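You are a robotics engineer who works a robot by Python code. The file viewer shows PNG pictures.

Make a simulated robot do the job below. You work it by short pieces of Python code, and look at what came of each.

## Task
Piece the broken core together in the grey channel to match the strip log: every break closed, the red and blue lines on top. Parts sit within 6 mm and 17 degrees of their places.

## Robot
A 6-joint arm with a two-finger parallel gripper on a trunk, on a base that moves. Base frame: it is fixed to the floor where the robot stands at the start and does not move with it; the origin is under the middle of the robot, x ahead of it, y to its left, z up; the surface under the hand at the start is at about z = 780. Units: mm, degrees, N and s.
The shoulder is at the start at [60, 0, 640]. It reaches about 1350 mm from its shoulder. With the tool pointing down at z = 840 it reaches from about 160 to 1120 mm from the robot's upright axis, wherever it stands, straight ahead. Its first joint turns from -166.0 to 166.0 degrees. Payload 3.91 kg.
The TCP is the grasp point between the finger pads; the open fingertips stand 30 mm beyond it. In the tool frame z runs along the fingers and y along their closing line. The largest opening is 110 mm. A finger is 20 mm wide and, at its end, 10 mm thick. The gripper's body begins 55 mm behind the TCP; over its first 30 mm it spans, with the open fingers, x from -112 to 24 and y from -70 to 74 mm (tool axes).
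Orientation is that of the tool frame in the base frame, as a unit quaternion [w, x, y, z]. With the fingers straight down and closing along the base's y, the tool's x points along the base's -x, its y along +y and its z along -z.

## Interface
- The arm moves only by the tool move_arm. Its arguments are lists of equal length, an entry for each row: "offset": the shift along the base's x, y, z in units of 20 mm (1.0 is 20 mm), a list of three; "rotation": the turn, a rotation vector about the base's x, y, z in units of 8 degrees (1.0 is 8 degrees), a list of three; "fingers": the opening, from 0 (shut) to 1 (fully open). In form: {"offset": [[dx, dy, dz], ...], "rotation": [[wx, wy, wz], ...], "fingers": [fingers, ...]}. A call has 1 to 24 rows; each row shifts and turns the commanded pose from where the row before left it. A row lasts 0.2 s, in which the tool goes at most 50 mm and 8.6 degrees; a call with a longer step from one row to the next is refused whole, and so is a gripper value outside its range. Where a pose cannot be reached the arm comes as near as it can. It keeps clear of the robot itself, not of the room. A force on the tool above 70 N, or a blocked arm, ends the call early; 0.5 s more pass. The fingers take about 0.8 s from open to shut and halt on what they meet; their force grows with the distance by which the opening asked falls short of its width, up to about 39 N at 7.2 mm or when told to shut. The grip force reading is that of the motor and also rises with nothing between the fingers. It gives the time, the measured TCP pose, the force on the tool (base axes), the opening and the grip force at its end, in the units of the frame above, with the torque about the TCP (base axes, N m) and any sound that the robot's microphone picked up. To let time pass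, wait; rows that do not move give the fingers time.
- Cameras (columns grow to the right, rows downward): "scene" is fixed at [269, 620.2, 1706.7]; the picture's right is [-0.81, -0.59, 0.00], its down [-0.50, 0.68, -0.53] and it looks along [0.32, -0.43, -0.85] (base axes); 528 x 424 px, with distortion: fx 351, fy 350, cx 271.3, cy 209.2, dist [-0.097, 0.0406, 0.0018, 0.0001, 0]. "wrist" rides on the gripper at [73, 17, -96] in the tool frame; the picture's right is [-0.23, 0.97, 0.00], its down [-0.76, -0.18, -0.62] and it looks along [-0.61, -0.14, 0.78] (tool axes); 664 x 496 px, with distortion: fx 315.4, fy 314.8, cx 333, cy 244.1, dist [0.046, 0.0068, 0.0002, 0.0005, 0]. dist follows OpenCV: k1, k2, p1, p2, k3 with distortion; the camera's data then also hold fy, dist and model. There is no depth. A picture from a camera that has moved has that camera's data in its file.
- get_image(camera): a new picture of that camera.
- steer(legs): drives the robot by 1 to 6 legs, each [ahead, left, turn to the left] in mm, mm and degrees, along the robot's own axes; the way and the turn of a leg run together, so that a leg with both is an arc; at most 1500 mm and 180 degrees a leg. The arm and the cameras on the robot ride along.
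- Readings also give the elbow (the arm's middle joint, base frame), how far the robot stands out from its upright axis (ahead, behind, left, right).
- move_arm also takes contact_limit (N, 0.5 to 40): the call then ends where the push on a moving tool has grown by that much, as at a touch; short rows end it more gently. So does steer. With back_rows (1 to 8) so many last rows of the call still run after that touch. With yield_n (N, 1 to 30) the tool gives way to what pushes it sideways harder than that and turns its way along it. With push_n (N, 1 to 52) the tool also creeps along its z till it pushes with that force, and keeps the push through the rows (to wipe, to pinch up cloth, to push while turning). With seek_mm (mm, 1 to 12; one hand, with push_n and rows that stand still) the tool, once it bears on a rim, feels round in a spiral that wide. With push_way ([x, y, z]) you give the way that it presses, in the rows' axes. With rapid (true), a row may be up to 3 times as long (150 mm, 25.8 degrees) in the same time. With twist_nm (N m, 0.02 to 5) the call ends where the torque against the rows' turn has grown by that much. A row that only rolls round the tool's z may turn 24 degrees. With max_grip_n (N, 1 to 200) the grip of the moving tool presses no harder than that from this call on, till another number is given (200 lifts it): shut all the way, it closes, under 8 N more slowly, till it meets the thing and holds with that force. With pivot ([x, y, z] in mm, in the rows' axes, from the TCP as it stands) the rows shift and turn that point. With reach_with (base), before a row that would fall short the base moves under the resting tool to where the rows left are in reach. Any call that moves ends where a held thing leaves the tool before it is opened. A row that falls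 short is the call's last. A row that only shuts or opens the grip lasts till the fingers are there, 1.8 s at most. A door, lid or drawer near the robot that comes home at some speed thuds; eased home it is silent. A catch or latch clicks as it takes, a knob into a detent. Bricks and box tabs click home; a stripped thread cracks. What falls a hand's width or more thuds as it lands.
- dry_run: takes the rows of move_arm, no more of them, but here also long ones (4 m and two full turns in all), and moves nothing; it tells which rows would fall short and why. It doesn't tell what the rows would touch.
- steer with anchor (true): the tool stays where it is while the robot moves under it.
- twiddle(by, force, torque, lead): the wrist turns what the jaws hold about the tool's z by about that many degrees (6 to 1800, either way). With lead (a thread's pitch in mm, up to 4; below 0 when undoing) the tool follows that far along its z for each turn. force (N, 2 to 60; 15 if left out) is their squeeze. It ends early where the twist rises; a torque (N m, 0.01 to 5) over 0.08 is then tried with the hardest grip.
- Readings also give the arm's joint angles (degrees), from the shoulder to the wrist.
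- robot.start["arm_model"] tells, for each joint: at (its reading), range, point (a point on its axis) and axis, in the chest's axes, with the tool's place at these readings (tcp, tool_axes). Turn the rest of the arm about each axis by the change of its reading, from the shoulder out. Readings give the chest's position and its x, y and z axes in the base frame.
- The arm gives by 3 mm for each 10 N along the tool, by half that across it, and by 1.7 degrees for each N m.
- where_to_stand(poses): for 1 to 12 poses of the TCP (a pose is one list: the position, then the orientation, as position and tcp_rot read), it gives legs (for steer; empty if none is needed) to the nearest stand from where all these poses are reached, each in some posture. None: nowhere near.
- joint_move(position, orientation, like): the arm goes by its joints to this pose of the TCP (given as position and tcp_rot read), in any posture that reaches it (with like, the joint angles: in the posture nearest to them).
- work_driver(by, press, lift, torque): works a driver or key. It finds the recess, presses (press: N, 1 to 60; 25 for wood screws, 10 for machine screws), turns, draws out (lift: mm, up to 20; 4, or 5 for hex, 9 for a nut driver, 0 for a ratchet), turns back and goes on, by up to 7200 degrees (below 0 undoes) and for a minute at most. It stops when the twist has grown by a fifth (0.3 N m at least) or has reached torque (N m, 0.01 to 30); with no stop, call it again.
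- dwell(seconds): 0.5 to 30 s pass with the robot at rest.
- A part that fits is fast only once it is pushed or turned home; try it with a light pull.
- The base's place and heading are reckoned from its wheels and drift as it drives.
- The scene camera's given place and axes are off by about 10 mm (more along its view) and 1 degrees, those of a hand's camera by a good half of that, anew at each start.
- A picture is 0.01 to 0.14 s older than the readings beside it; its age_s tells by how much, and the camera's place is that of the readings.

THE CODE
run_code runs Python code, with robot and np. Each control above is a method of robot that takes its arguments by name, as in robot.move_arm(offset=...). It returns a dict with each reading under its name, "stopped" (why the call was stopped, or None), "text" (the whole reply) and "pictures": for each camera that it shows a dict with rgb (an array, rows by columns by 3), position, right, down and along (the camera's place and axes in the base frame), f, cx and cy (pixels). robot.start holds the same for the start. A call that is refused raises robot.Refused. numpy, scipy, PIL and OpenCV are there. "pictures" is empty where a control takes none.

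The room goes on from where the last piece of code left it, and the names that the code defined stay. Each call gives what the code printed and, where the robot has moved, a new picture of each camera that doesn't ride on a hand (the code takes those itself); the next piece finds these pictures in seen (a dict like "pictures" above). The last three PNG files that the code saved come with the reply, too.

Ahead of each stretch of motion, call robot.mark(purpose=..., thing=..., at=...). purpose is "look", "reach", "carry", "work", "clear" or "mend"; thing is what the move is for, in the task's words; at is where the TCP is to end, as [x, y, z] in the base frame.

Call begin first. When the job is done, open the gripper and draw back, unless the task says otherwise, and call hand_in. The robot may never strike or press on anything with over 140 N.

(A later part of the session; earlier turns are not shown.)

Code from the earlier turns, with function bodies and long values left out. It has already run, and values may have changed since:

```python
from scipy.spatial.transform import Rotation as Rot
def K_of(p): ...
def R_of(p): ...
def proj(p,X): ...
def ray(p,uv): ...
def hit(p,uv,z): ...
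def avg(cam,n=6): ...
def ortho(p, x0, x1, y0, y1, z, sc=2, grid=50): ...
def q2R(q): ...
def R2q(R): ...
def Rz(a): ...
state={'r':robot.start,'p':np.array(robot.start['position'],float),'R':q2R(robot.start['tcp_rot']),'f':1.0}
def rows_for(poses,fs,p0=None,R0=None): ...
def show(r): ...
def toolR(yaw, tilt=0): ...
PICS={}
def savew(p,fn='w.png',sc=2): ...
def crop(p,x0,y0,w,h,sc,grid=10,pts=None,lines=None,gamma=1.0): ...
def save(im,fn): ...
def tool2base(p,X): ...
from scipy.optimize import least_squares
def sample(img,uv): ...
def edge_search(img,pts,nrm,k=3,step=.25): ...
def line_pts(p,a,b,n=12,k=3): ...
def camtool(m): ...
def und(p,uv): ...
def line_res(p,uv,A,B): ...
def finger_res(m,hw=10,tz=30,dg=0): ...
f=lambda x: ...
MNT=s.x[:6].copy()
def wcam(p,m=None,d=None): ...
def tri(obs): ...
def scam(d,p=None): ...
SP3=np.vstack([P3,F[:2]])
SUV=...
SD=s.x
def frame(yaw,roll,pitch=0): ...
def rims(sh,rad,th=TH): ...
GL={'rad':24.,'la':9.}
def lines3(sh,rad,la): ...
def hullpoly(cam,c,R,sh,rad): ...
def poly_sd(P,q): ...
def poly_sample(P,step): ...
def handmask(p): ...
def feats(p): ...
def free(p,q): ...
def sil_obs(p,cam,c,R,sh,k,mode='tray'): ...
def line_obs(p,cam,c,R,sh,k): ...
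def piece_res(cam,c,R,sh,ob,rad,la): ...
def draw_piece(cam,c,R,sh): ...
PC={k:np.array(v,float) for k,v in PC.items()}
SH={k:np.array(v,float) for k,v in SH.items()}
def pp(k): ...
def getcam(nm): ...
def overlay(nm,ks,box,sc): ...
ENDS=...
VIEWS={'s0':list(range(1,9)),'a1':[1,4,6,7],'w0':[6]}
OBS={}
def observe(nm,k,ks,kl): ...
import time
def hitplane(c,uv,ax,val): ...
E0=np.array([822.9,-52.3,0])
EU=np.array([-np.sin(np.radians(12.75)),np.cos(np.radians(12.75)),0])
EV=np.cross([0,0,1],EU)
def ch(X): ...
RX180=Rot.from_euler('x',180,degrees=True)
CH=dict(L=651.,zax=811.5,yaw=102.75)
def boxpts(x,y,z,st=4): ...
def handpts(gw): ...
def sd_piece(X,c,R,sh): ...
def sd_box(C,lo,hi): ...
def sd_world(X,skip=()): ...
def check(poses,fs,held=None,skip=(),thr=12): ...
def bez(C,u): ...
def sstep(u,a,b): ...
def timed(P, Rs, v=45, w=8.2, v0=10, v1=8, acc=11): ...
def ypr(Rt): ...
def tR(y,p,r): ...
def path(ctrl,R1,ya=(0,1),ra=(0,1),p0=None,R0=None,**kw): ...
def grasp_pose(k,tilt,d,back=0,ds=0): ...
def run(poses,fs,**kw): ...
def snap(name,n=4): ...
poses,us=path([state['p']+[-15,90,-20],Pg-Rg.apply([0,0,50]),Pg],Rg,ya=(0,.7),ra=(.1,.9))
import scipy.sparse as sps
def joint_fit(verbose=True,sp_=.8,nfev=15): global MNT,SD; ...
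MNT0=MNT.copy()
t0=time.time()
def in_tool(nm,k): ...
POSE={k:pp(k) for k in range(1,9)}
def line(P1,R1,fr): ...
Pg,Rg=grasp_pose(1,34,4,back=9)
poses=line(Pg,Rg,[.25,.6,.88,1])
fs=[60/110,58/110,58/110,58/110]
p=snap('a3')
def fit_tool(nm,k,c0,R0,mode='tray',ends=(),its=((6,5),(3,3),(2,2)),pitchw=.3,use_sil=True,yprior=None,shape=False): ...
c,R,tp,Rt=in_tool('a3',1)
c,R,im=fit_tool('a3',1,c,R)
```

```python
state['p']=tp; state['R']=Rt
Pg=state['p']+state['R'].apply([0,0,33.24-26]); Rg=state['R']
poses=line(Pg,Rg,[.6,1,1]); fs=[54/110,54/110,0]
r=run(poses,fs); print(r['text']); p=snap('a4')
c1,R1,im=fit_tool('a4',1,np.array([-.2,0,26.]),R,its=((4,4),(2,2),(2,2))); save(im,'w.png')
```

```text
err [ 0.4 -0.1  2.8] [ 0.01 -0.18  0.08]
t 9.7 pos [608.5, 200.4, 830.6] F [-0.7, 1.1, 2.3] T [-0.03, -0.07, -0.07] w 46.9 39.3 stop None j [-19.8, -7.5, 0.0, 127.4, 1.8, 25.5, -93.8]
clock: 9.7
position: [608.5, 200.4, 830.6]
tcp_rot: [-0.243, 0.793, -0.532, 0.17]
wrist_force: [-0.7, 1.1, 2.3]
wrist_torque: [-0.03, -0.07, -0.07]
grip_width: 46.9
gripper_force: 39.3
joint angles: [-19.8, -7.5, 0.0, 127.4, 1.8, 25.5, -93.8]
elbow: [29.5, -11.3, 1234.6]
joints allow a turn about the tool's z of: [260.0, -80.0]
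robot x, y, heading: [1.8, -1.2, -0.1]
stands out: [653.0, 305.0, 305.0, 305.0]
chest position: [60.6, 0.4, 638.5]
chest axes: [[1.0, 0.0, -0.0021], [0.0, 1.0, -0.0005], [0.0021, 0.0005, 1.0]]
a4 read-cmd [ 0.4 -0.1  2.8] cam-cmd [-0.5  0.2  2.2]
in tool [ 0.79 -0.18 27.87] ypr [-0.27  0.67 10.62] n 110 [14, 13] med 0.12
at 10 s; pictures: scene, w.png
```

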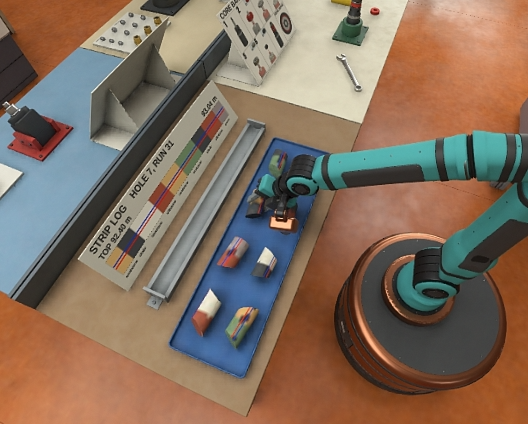

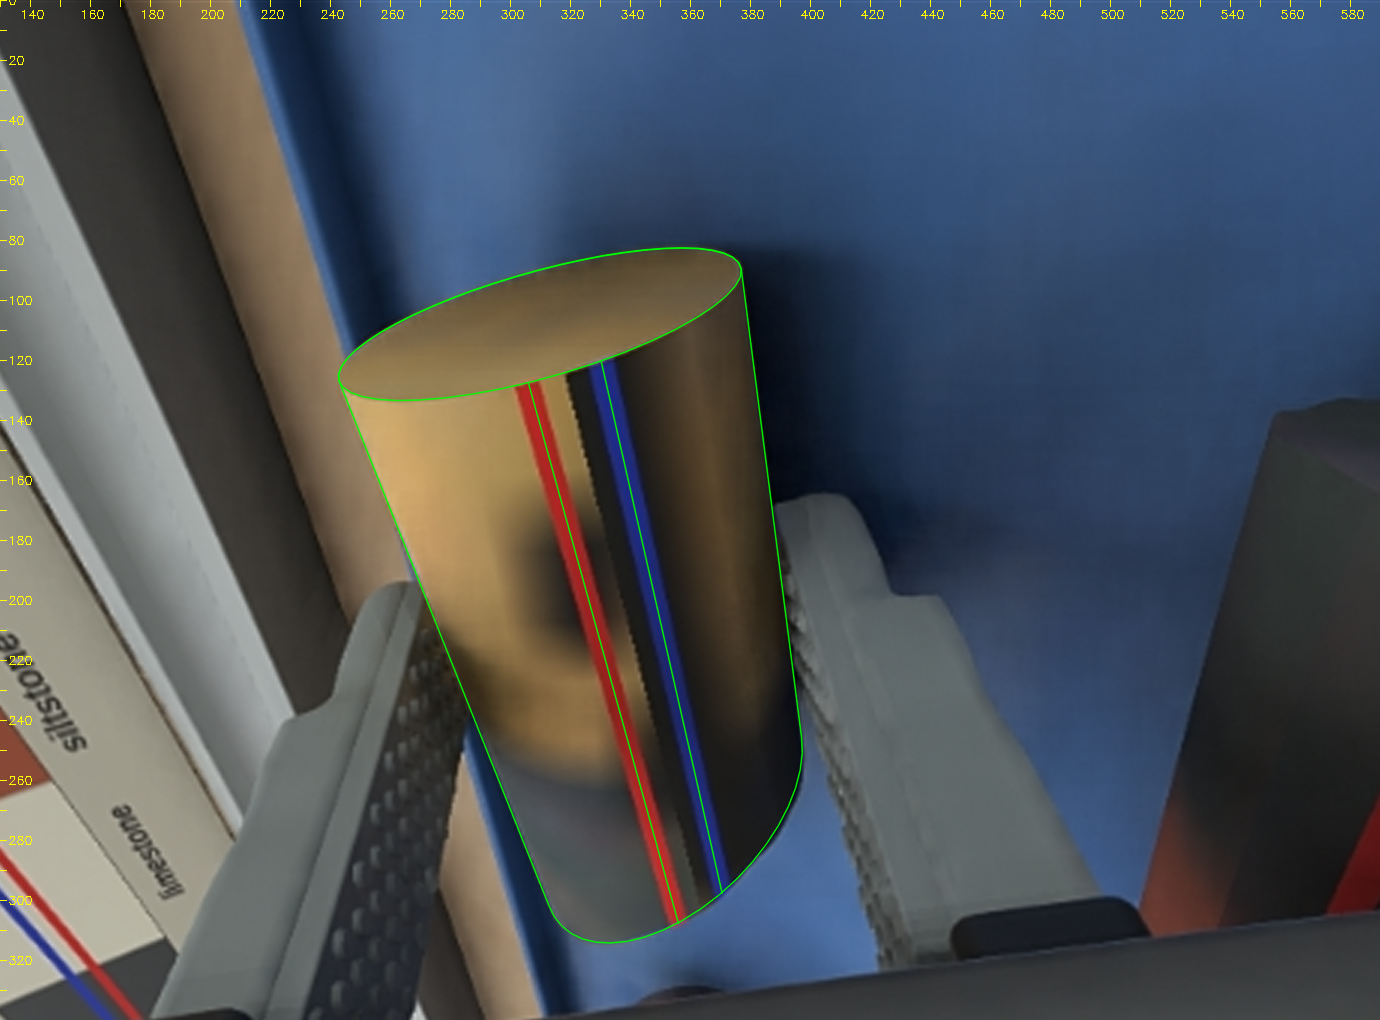

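```python
HELD=(1,c1,R1)
def seat(k,s,roll=0,dz=0,dv=0): return E0+EU*s+EV*dv+[0,0,CH['zax']+dz],frame(CH['yaw'],roll)
def tool_for(c,R,held=None):
    k,hc,hR=held or HELD; Rt=R*hR.inv(); return c-Rt.apply(hc),Rt
state['p']=p['tpe'].copy(); state['R']=p['tR']
Pl,Rl=tool_for(*seat(1,CH['L']-SH[1][0]-2))
robot.mark(purpose='carry',thing='first core piece (sandstone/shale)',at=Pl.round(1).tolist())
poses=line(state['p']+[0,0,22],state['R'],[.25,.7,1])
r=run(poses,0); p=snap('a5')
c1b,R1b,im=fit_tool('a5',1,c1,R1,its=((4,4),(2,2),(2,2))); save(im,'w.png')
```

```text
err [ 0.1 -1.4 -0.1] [-0.06  0.17  0.07]
t 10.7 pos [608.2, 199.1, 852.2] F [0.1, -0.1, -3.8] T [-0.02, 0.04, 0.02] w 46.9 38.7 stop None j [-19.6, -8.5, 0.0, 125.8, 1.9, 28.3, -94.0]
a5 read-cmd [ 0.1 -1.4 -0.1] cam-cmd [-0.4 -1.9  0.6]
in tool [ 0.99 -0.41 27.06] ypr [-0.37  0.17 11.27] n 93 [14, 14] med 0.23
at 11 s; pictures: scene, w.png
```

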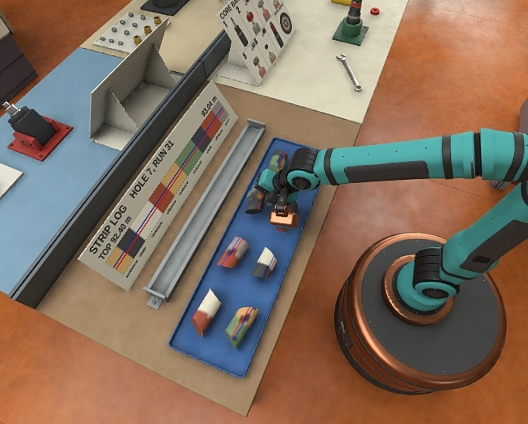

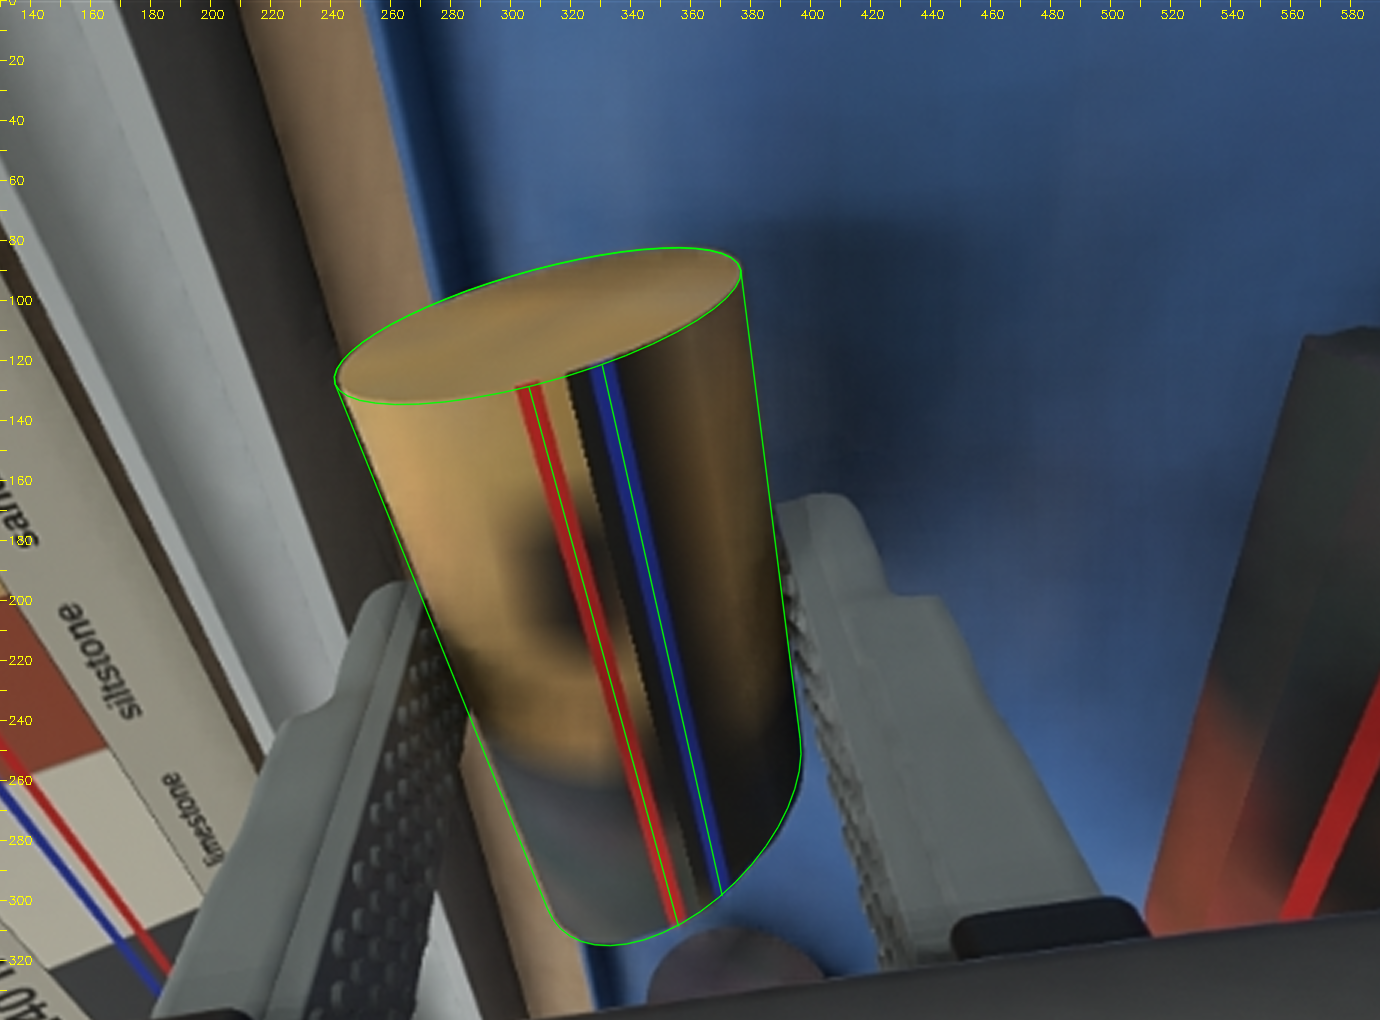

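```python
HELD=(1,np.array([.85,-.2,27.7]),RX180*frame(-.3,10.8,.5))
Pp,Rp=tool_for(*seat(1,CH['L']-SH[1][0]-9,dz=26))
print(Pp,ypr(Rp))
poses,us=path([state['p']+[0,20,85],Pp+[0,-40,95],Pp],Rp,ya=(0,1),ra=(0,1),w=8.55,v0=30,v1=24,acc=22)
# even yaw rate
u=np.linspace(0,1,301); a=ypr(state['R']); b=ypr(Rp)
P=bez([state['p'],state['p']+[0,20,85],Pp+[0,-40,95],Pp],sstep(u,0,1)); Rs=tR(*[a[i]+(b[i]-a[i])*u for i in range(3)])
poses,us=timed(P,Rs,w=8.55,v0=24,v1=18,acc=24)
check(poses,0,held=HELD,thr=25); print(robot.dry_run(**rows_for(poses,[0]*len(poses)))['text'] if len(poses)<=24 else '')
a=rows_for(poses,[0]*len(poses)); print(np.round(np.linalg.norm(a['offset'],axis=1)*20),np.round(np.linalg.norm(a['rotation'],axis=1)*8,1))
```

```text
[685.28592369 533.26540273 864.73935341] [103.13838718  -0.4349207  -10.80278311]
clear {('held', 'floor'): (23.2, 0), ('held', 'plates'): (9.0, 23), ('held', 'chan'): (15.4, 23)} rows 24
every row is in reach
[ 5.  7.  9. 11. 13. 15. 17. 20. 21. 23. 24. 25. 25. 24. 23. 22. 20. 18. 16. 14. 12. 10.  8.  5.] [6.6 8.3 8.3 8.3 8.3 8.3 8.3 8.3 8.3 8.3 8.3 8.3 8.3 8.3 8.3 8.3 8.3 8.3 8.3 8.3 8.3 8.3 8.3 5.5]
at 11 s; pictures: scene
```

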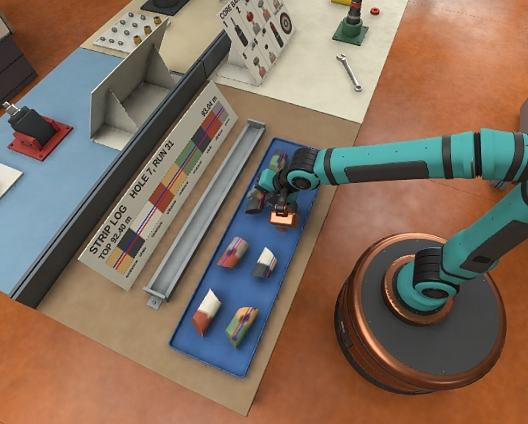

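```python
r=run(poses,0); p=snap('a6')
def chan_lines(cam,L=None,s0=None,s1=None):
    L=CH['L'] if L is None else L; out=[]
    for v in(-34,-22.65,22.65,34):
        ss=np.linspace(0 if s0 is None else s0,L if s1 is None else s1,40); X=E0+ss[:,None]*EU+v*EV+[0,0,801.5]
        X=X[((X-cam['position'])@cam['along'])>40]; uv=proj(cam,X); out.append(uv[(np.abs(uv-[332,248])<500).all(1)])
    for s_,sg in((L,1),(0,-1)):
        X=np.array([E0+(s_+sg*a)*EU+v*EV+[0,0,818.2] for a,v in((0,-34),(0,34),(7.6,34),(7.6,-34),(0,-34))])
        if (((X-cam['position'])@cam['along'])>40).all(): out.append(proj(cam,X))
    return [o for o in out if len(o)>1]
cam=wcam(p)
save(crop(p,0,0,664,400,2,lines=chan_lines(cam)+draw_piece(camtool(MNT),HELD[1],HELD[2],SH[1])),'w.png'); savew(p,'w2.png')
```

```text
err [ 0.2 -1.  -1.9] [-0.29 -0.14  0.16]
t 16.0 pos [685.5, 532.3, 862.8] F [-0.5, 0.4, -3.0] T [0.0, -0.01, -0.01] w 46.9 38.9 stop None j [-41.7, 19.9, 0.0, 86.8, -5.6, 63.5, 120.6]
a6 read-cmd [ 0.2 -1.  -1.9] cam-cmd [-0.4 -1.  -2. ]
at 16 s; pictures: scene, w.png, w2.png
```

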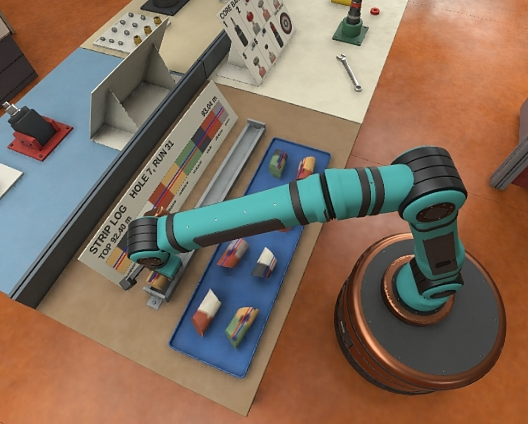

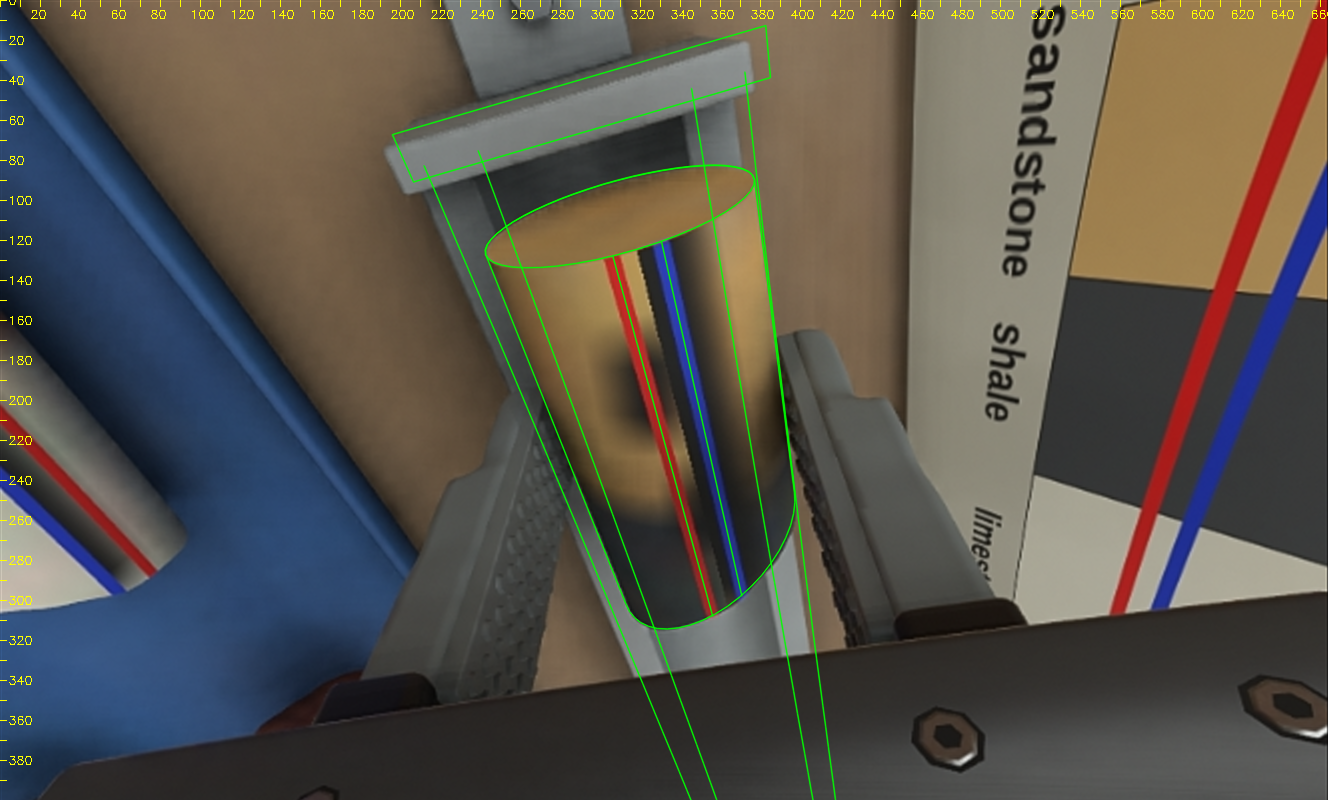

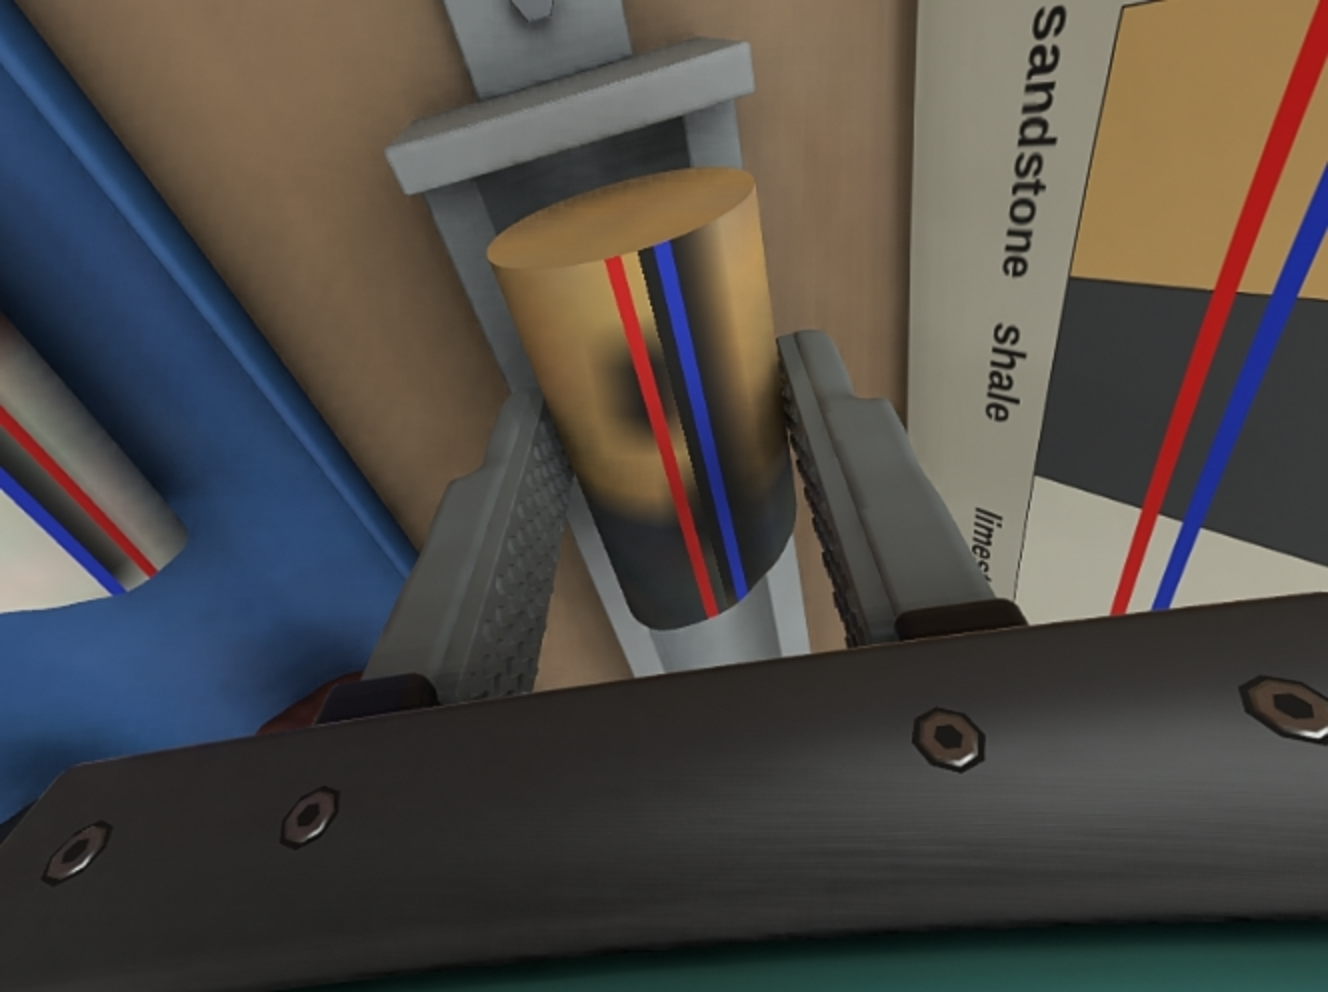

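```python
A6=PICS['a6']
E6={}
for key,a,b in [('pl_in',(207,96),(372,47.5)),('pl_out',(197,75),(371,22)),('pl_near',(194.5,78.5),(202,94)),('pl_far',(374.7,24),(377,43)),('no1',(215,101),(253,190)),('no2',(285,260),(315,333)),('ni1',(238,93),(246,113)),('ni2',(325,318),(331,334)),('fi1',(342.5,61),(345.5,81)),('fi2',(385,296),(390,326)),('fo1',(368,53),(371,81)),('fo2',(398,275),(404,323))]:
    q,st=line_pts(A6,a,b,10,2.5); E6[key]=q[st>8]
save(crop(A6,180,10,240,340,4,pts=np.vstack(list(E6.values())),gamma=.7),'w.png')
cam=wcam(A6)
def chres(cam,E,x):
    L,dv,dz,dyaw,hw,hi,hp,th=x; Rr=Rz(dyaw); u=Rr.apply(EU); v=Rr.apply(EV); O=E0+EU*L+EV*dv+[0,0,801.5+dz]; z=np.array([0,0,1.])
    D={'pl_in':(O+hp*z,v),'pl_out':(O+hp*z+th*u,v),'pl_near':(O+hp*z+hw*v,u),'pl_far':(O+hp*z-hw*v,u),'no':(O+hw*v,u),'ni':(O+hi*v,u),'fi':(O-hi*v,u),'fo':(O-hw*v,u)}
    return {k:line_res(cam,q,D[k.rstrip('123')][0],D[k.rstrip('123')][0]+50*D[k.rstrip('123')][1]) for k,q in E.items() if len(q)}
for sg in(.01,2):
    s=least_squares(lambda x:np.r_[np.concatenate(list(chres(cam,E6,x).values()))/.4,(x[4]-34)/sg,(x[5]-22.65)/1,(x[6]-16.7)/2,x[2]/10],[651,0,0,0,34,22.65,16.7,7.6],loss='soft_l1'); print(np.round(s.x,2),{k:np.round(v.mean(),2) for k,v in chres(cam,E6,s.x).items()})
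```

```text
[649.26   2.76  -1.27   0.21  34.    22.85  16.25   7.7 ] {'pl_in': np.float64(0.02), 'pl_out': np.float64(-0.0), 'pl_near': np.float64(-0.02), 'pl_far': np.float64(-0.01), 'no1': np.float64(0.12), 'no2': np.float64(0.06), 'ni1': np.float64(-0.04), 'ni2': np.float64(-0.06), 'fi1': np.float64(-0.0), 'fi2': np.float64(-0.15), 'fo1': np.float64(0.02), 'fo2': np.float64(0.12)}
[649.35   2.78  -0.62   0.21  33.85  22.75  16.18   7.67] {'pl_in': np.float64(0.02), 'pl_out': np.float64(-0.0), 'pl_near': np.float64(-0.02), 'pl_far': np.float64(-0.01), 'no1': np.float64(0.12), 'no2': np.float64(0.06), 'ni1': np.float64(-0.04), 'ni2': np.float64(-0.06), 'fi1': np.float64(-0.01), 'fi2': np.float64(-0.15), 'fo1': np.float64(0.02), 'fo2': np.float64(0.12)}
at 16 s; pictures: w.png
```

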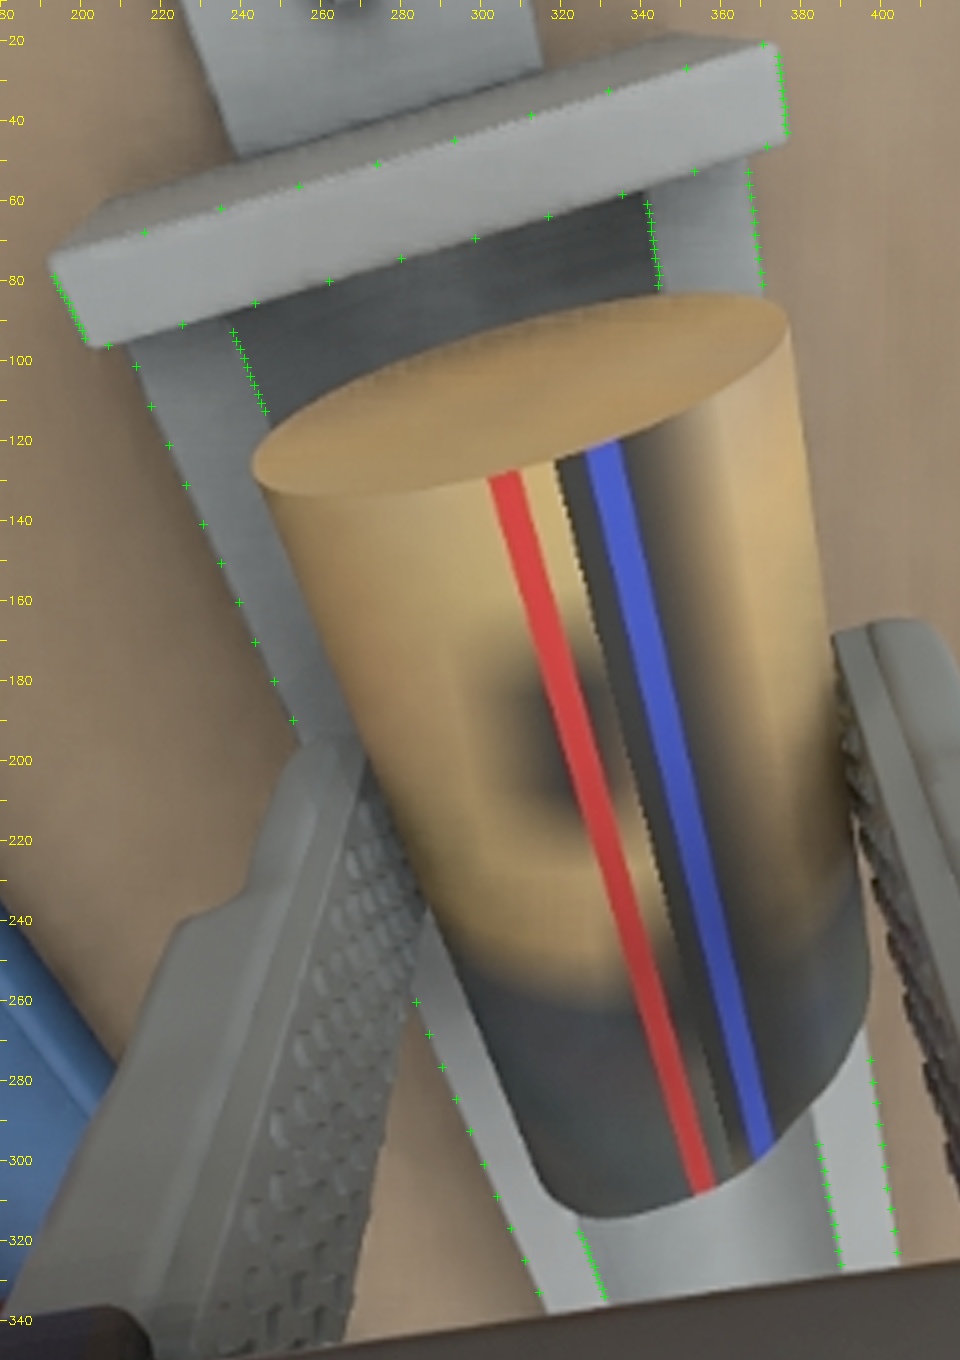

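```python
CH.update(L=649.3,yaw=102.99,zax=811.0)
EU=np.array([np.cos(np.radians(CH['yaw'])),np.sin(np.radians(CH['yaw'])),0]); EV=np.cross([0,0,1],EU)
state['p']=A6['tpe'].copy(); state['R']=A6['tR']
s1=CH['L']-SH[1][0]-1.5
def place_rows(k,plan,roll=0): return [tool_for(*seat(k,s,roll=roll,dz=dz)) for s,dz in plan]
cnow=state['p']+state['R'].apply(HELD[1]); print(ch(cnow),s1)
poses=place_rows(1,[(s1-5.5,19),(s1-3,13),(s1-1,8),(s1,4.5),(s1,2.5),(s1,1.3),(s1,.3),(s1,-.7),(s1,-1.7),(s1,-2.7),(s1,-3.7)])
check(poses[:-4],0,held=HELD)
r=run(poses,0,contact_limit=3.5); print(r['text']); p=snap('a7')
cnow=p['tpe']+p['tR'].apply(HELD[1]); print(ch(cnow))
save(crop(p,130,0,460,340,3,lines=chan_lines(wcam(p))+draw_piece(camtool(MNT),HELD[1],HELD[2],SH[1]),gamma=.7),'w.png')
```

```text
[[601.51588707  -2.26844162 835.54334811]] 608.3884262362665
clear {('held', 'plates'): (1.5, 6), ('held', 'chan'): (0.3, 6), ('fing', 'chan'): (1.2, 6), ('held', 'floor'): (3.5, 6)} rows 7
 err [2.5 0.4 4.5] [-0.4   0.09 -0.08]
t 18.5 pos [684.0, 538.7, 839.0] F [-0.6, 0.4, -2.9] T [0.0, 0.06, 0.01] w 46.9 38.8 stop stopped in row 9: the force on the tool changed by as much as was asked; the commanded pose now lies on the row's line, as far along as the tool got j [-42.0, 20.6, 0.0, 88.1, -5.6, 61.6, 120.9]
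clock: 18.5
position: [684.0, 538.7, 839.0]
tcp_rot: [0.057, 0.618, 0.781, 0.073]
wrist_force: [-0.6, 0.4, -2.9]
wrist_torque: [0.0, 0.06, 0.01]
grip_width: 46.9
gripper_force: 38.8
joint angles: [-42.0, 20.6, 0.0, 88.1, -5.6, 61.6, 120.9]
elbow: [247.2, 167.0, 1178.2]
joints allow a turn about the tool's z of: [50.0, -290.0]
robot x, y, heading: [1.8, -1.2, -0.1]
stands out: [777.0, 305.0, 634.0, 305.0]
chest position: [62.3, 2.4, 639.4]
chest axes: [[1.0, 0.0, -0.0039], [0.0, 1.0, -0.0027], [0.0039, 0.0027, 1.0]]
stopped in row 9: the force on the tool changed by as much as was asked; the commanded pose now lies on the row's line, as far along as the tool got
a7 read-cmd [0. 0. 0.] cam-cmd [-0.7 -1.7  2.1]
[[607.25337787  -1.88909253 812.80134593]]
at 18 s; pictures: scene, w.png
```

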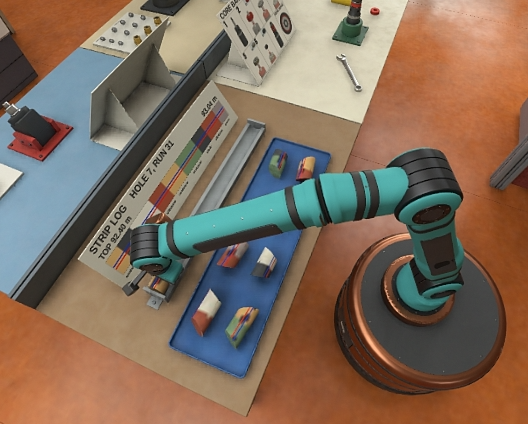

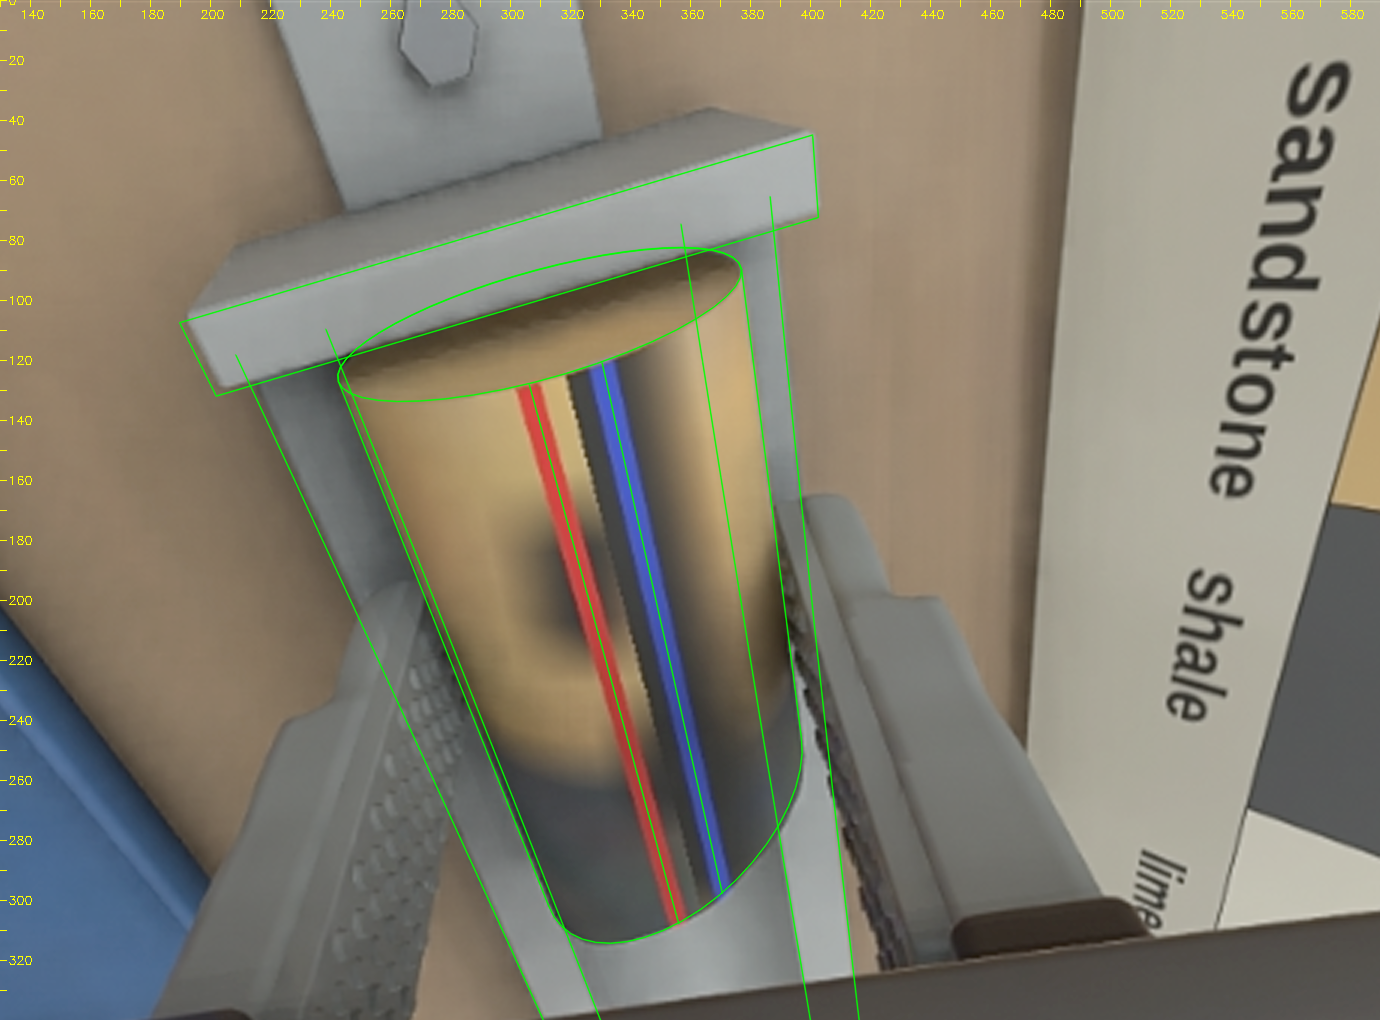

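```python
CH.update(hw=33.85,hi=22.75,zr=800.9,zp=817.1,th=7.67)
def chan_edges():
    z=np.array([0,0,1.]); L=CH['L']; D={}
    for nm,v in(('no',CH['hw']),('ni',CH['hi']),('fi',-CH['hi']),('fo',-CH['hw'])): D[nm]=(E0+v*EV+z*CH['zr'],E0+v*EV+z*CH['zr']+L*EU)
    for nm,s,sg in(('t',L,1),('b',0,-1)):
        O=E0+s*EU+z*CH['zp']; h=CH['hw']*EV; t=sg*CH['th']*EU
        D[nm+'in']=(O-h*.95,O+h*.95); D[nm+'out']=(O+t-h*.95,O+t+h*.95); D[nm+'n']=(O+h+t*.2,O+h+t*.8); D[nm+'f']=(O-h+t*.2,O-h+t*.8)
    return D
def occl(p,cam,X,pieces):
    # True where the point is hidden by a piece or a plate
    o=cam['position']; t=np.linspace(.02,.75,60); Q=(X[:,None]+(o-X)[:,None]*t[None,:,None]*np.minimum(1,160/np.linalg.norm(o-X,axis=1))[:,None,None]); sh=Q.shape[:2]; Q=Q.reshape(-1,3); hid=np.zeros(len(X),bool)
    for k,c,R in pieces: hid|=(sd_piece(Q,c,R,SH[k]).reshape(sh).min(1)<1.2)
    C=ch(Q); hid|=(np.minimum(sd_box(C,[-9,-35,700],[1,35,818]),sd_box(C,[CH['L']-1,-35,700],[CH['L']+9,35,818])).reshape(sh).min(1)<0)&(X[:,2]<810)
    return hid
PLACED=[]
def toolpose(p):
    d=p.get('d',np.zeros(6)); return p['tpe']+d[:3],Rot.from_rotvec(d[3:],degrees=True)*p['tR']
def loc_fit(nm,held=None,its=(6,3,2),ks=()):
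    # tool pose from the channel's edges (and from placed pieces ks)
    p=PICS[nm]; ft=feats(p); d=p.get('d',np.zeros(6)).copy(); D=chan_edges()
    for k in its:
        cam=wcam(p,d=d); p['d']=d; tp,Rt=toolpose(p)
        pcs=[(j,*POSE[j]) for j in PLACED if not(held and held[0]==j)]+([(held[0],tp+Rt.apply(held[1]),Rt*held[2])] if held else [])
        E={}
        for key,(A,B) in D.items():
            n=max(4,int(np.linalg.norm(B-A)/3)); X=A+(B-A)*np.linspace(0,1,n)[:,None]
            dep=(X-cam['position'])@cam['along']; rad=np.linalg.norm(X-cam['position'],axis=1); X=X[(dep>50)&(dep>.55*rad)&(rad<330)]
            if len(X)<2: continue
            q=proj(cam,X); tq=proj(cam,X+(B-A)/np.linalg.norm(B-A))-q; tq/=np.linalg.norm(tq,axis=1)[:,None]
            ok=free(p,q)&~occl(p,cam,X,pcs)
            if ok.sum()<2: continue
            q1,st=edge_search(ft['rgb'],q[ok],np.c_[-tq[ok,1],tq[ok,0]],k); 
            if (st>8).sum()>1: E[key]=q1[st>8]
        f=lambda x:np.r_[np.concatenate([line_res(wcam(p,d=x),q,*D[key]) for key,q in E.items()])/.6,x[:3]/1.2,x[3:]/.15]
        s=least_squares(f,d,loss='soft_l1',x_scale='jac'); d=s.x
    p['d']=d; p['E']=E; tp,Rt=toolpose(p)
    print(nm,'d',np.round(d,2),'med',np.median(np.abs(s.fun)).round(2),{k:len(v) for k,v in E.items()})
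    if held: 
        c=tp+Rt.apply(held[1]); print(' held s,v,z',np.round(ch(c)[0],2),'ypr',np.round((Rt*held[2]).as_euler('ZYX',degrees=True)-[CH['yaw'],0,0],2))
    return tp,Rt
tp,Rt=loc_fit('a6',HELD); tp,Rt=loc_fit('a7',HELD); p=PICS['a7']
save(crop(p,130,0,460,340,3,pts=np.vstack(list(p['E'].values())),gamma=.7),'w.png')
```

```text
a6 d [ 0.09 -0.06  0.02  0.03 -0.01  0.03] med 0.19 {'no': 37, 'ni': 10, 'fi': 16, 'fo': 24, 'tin': 21, 'tout': 21, 'tn': 4, 'tf': 4}
 held s,v,z [601.45  -2.35 835.57] ypr [-0.05  0.29 -0.09]
a7 d [-0.35 -0.42 -0.16  0.02 -0.06  0.21] med 0.25 {'no': 26, 'ni': 6, 'fi': 14, 'fo': 19, 'tin': 21, 'tout': 21, 'tn': 4, 'tf': 4}
 held s,v,z [606.95  -1.48 812.65] ypr [0.13 0.36 0.11]
at 18 s; pictures: w.png
```

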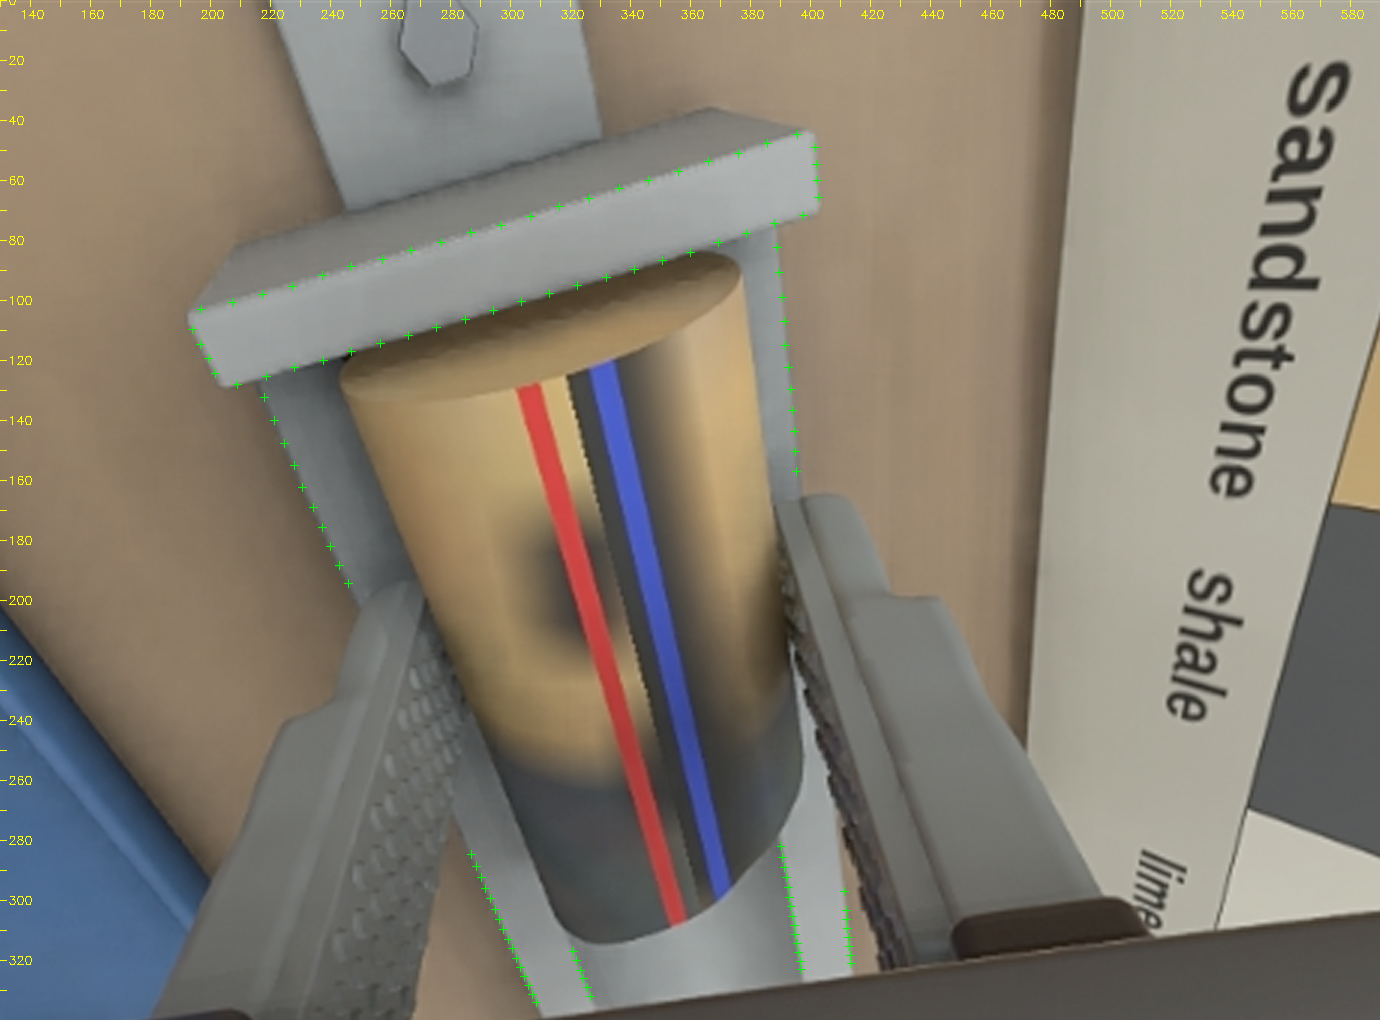

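```python
state['p'],state['R']=tp,Rt
P1=tp+EV*1.6+EU*1.2+[0,0,-2.3]
poses=line(P1,Rt,[.6,1,1,1])
r=run(poses,0); p=snap('a8'); tp,Rt=loc_fit('a8',HELD)
c,R,im=fit_tool('a8',1,HELD[1],HELD[2],mode='any',its=((2,2),(2,2))); save(im,'w.png')
```

```text
err [0.9 0.7 0.1] [ 0.27 -0.15 -0.51]
t 19.3 pos [682.4, 538.9, 837.7] F [-1.3, -1.5, -0.7] T [-0.06, 0.07, 0.05] w 46.9 39.3 stop None j [-42.2, 20.5, 0.0, 88.5, -5.7, 61.1, 121.5]
a8 read-cmd [0.9 0.7 0.1] cam-cmd [ 0.3 -0.2  1.1]
a8 d [-0.15 -0.45  0.22 -0.08 -0.1   0.13] med 0.26 {'no': 26, 'ni': 6, 'fi': 16, 'fo': 12, 'tin': 21, 'tout': 21, 'tn': 4, 'tf': 4}
 held s,v,z [607.84  -0.43 811.2 ] ypr [-0.25  0.22 -0.17]
in tool [ 0.33 -0.05 27.87] ypr [-0.04  0.88 10.38] n 86 [14, 13] med 0.14
at 19 s; pictures: scene, w.png
```

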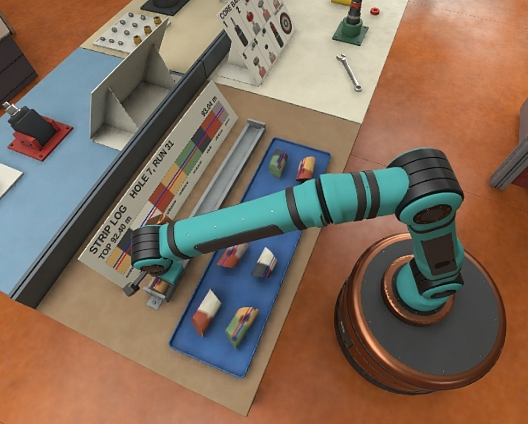

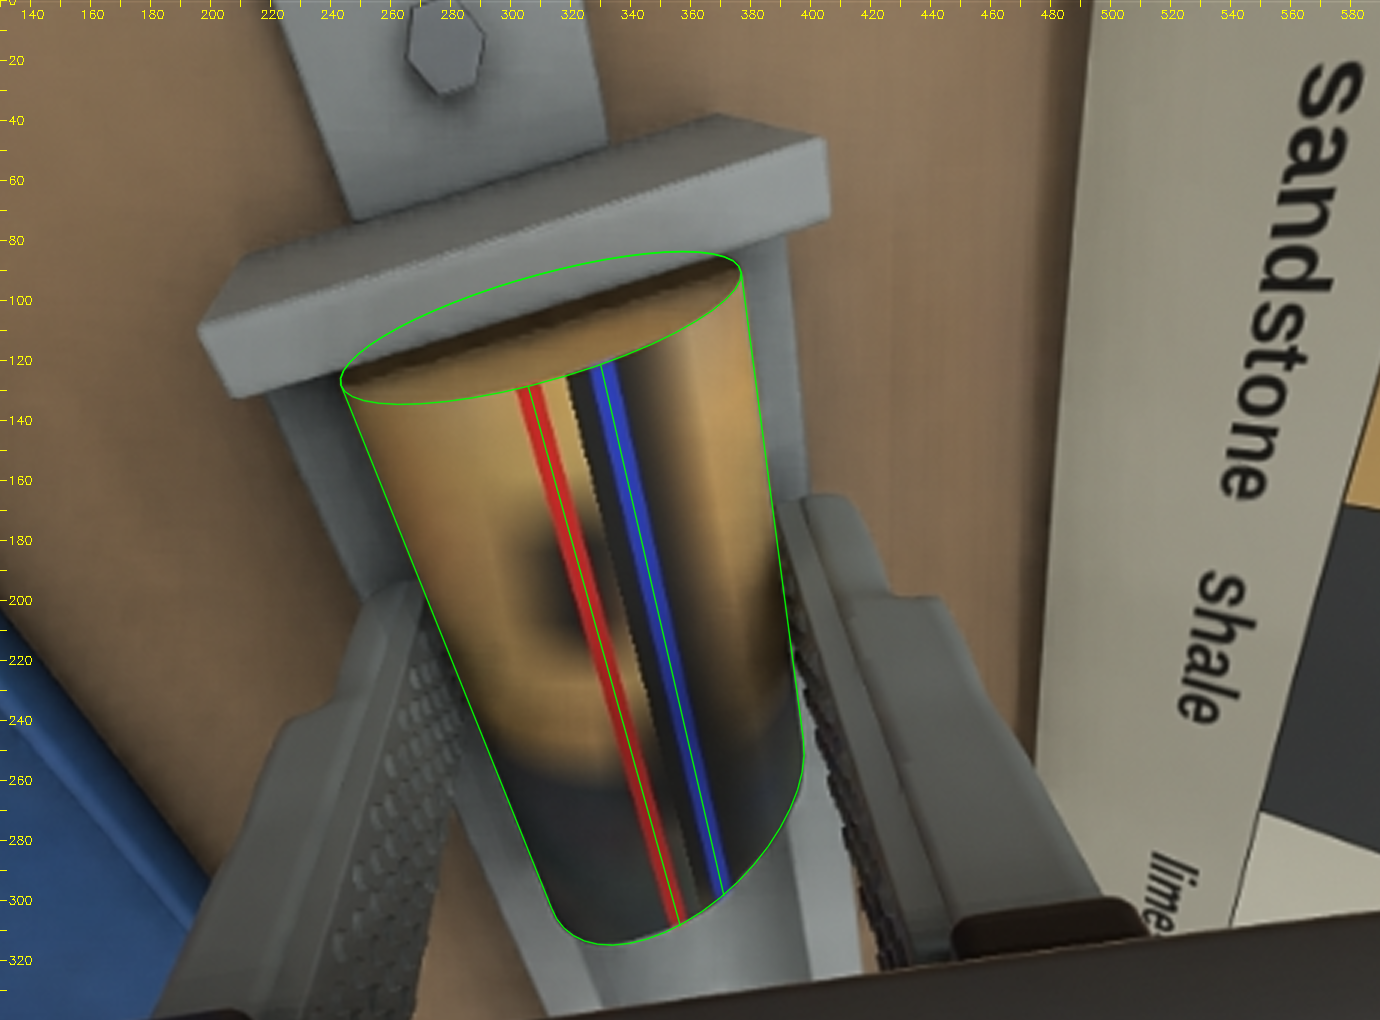

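```python
def sync(tp,Rt,g=.5):
    e=tp-state['p']; w=(Rt*state['R'].inv()).as_rotvec(); print(' sync',np.round(e,1),np.round(np.degrees(w),2))
    state['p']=state['p']+g*e; state['R']=Rot.from_rotvec(w*g)*state['R']
sync(tp,Rt,.7)
POSE[1]=seat(1,607.7); PLACED.append(1); HELD=None
p0,R0=state['p'].copy(),state['R']; up=-R0.apply([0,0,1])
rel=[(p0,R0),(p0+up*.5,R0),(p0+up*6,R0),(p0+up*18,R0)]; frel=[56/110,56/110,57/110,58/110]
Pg,Rg=grasp_pose(2,-35.5,3,back=50)
pa=p0+up*18
poses,us=path([pa+up*75,Pg+[40,40,90],Pg-Rg.apply([0,0,45]),Pg],Rg,ra=(.15,.9),p0=pa,R0=R0,v0=18)
fs=list(58/110+(6/110)*sstep(us,.1,.6))
check(rel+poses,frel+fs,thr=20); print(robot.dry_run(**rows_for(rel+poses,frel+fs))['text'])
state['from']=(Pg,Rg,.58); check([grasp_pose(2,-35.5,3,back=b) for b in(40,25,10,0)],[.55,.53,.53,54/110]); del state['from']
print(robot.dry_run(**rows_for([(Pg,Rg),grasp_pose(2,-35.5,3)],[.5,.5]))['text'])
```

```text
sync [ 0.5 -0.2  0.8] [ 0.2  -0.25 -0.37]
clear {('fing', 'chan'): (0.6, 0), ('fing', 'p1'): (-15.0, 0), ('fing', 'floor'): (17.5, 0)} rows 15
every row is in reach
clear {('fing', 'trayrim'): (2.5, 2), ('fing', 'p2'): (3.2, 3), ('fing', 'floor'): (-0.1, 3)} rows 4
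every row is in reach
at 19 s; pictures: scene
```

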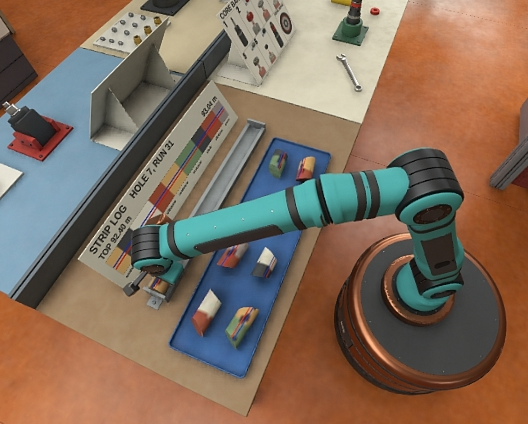

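```python
cs=getcam('s0'); c1_=getcam('a1')
print('near rim',np.round(ch(hit(c1_,[(492,10),(493,100),(488,100),(492,170)],793)),1), 'far',np.round(ch(hit(c1_,[(231,58),(300,215),(352,330)],793)),1), np.round(ch(hit(cs,[(330,154),(245,378),(168.5,344.5)],793)),1))
state['f']=47/110
robot.mark(purpose='clear',thing='first core piece (sandstone/shale)',at=pa.round(1).tolist())
r=run(rel,frel)
robot.mark(purpose='reach',thing='second core piece (shale/limestone)',at=grasp_pose(2,-35.5,3)[0].round(1).tolist())
p=snap('b0',2)
r=run(poses,fs); p=snap('b1')
save(overlay('b1',[2,8,7],(0,0,664,400),2),'w.png'); savew(PICS['b0'],'w2.png')
```

```text
near rim [[ 51.7 281.4 793. ]
 [118.4 285.3 793. ]
 [117.1 281.1 793. ]
 [188.9 286.8 793. ]] far [[ 23.1  75.6 793. ]
 [185.6  77.1 793. ]
 [414.3  81.9 793. ]] [[ 17.4 280.2 793. ]
 [749.3 304.3 793. ]
 [754.8  93.3 793. ]]
 err [-2.   2.4 -0.5] [-0.04  0.   -0.1 ]
t 21.8 pos [676.5, 539.6, 855.4] F [-0.1, 0.7, 0.1] T [-0.01, 0.03, 0.01] w 57.9 0.0 stop None j [-42.5, 20.0, 0.0, 87.5, -5.8, 62.8, 121.6]
b0 read-cmd [-2.   2.4 -0.5] cam-cmd [-1.7  2.2  0.7]
 err [ 0.8 -3.9  2.3] [0.46 0.26 0.06]
t 24.4 pos [445.3, 338.7, 872.8] F [-0.9, 0.6, -0.3] T [-0.02, -0.03, 0.0] w 63.8 0.0 stop None j [-49.9, -14.5, 0.0, 128.9, -33.4, 41.8, 150.6]
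b1 read-cmd [ 0.8 -3.9  2.3] cam-cmd [-0.9 -2.4  1.8]
at 24 s; pictures: scene, w.png, w2.png
```

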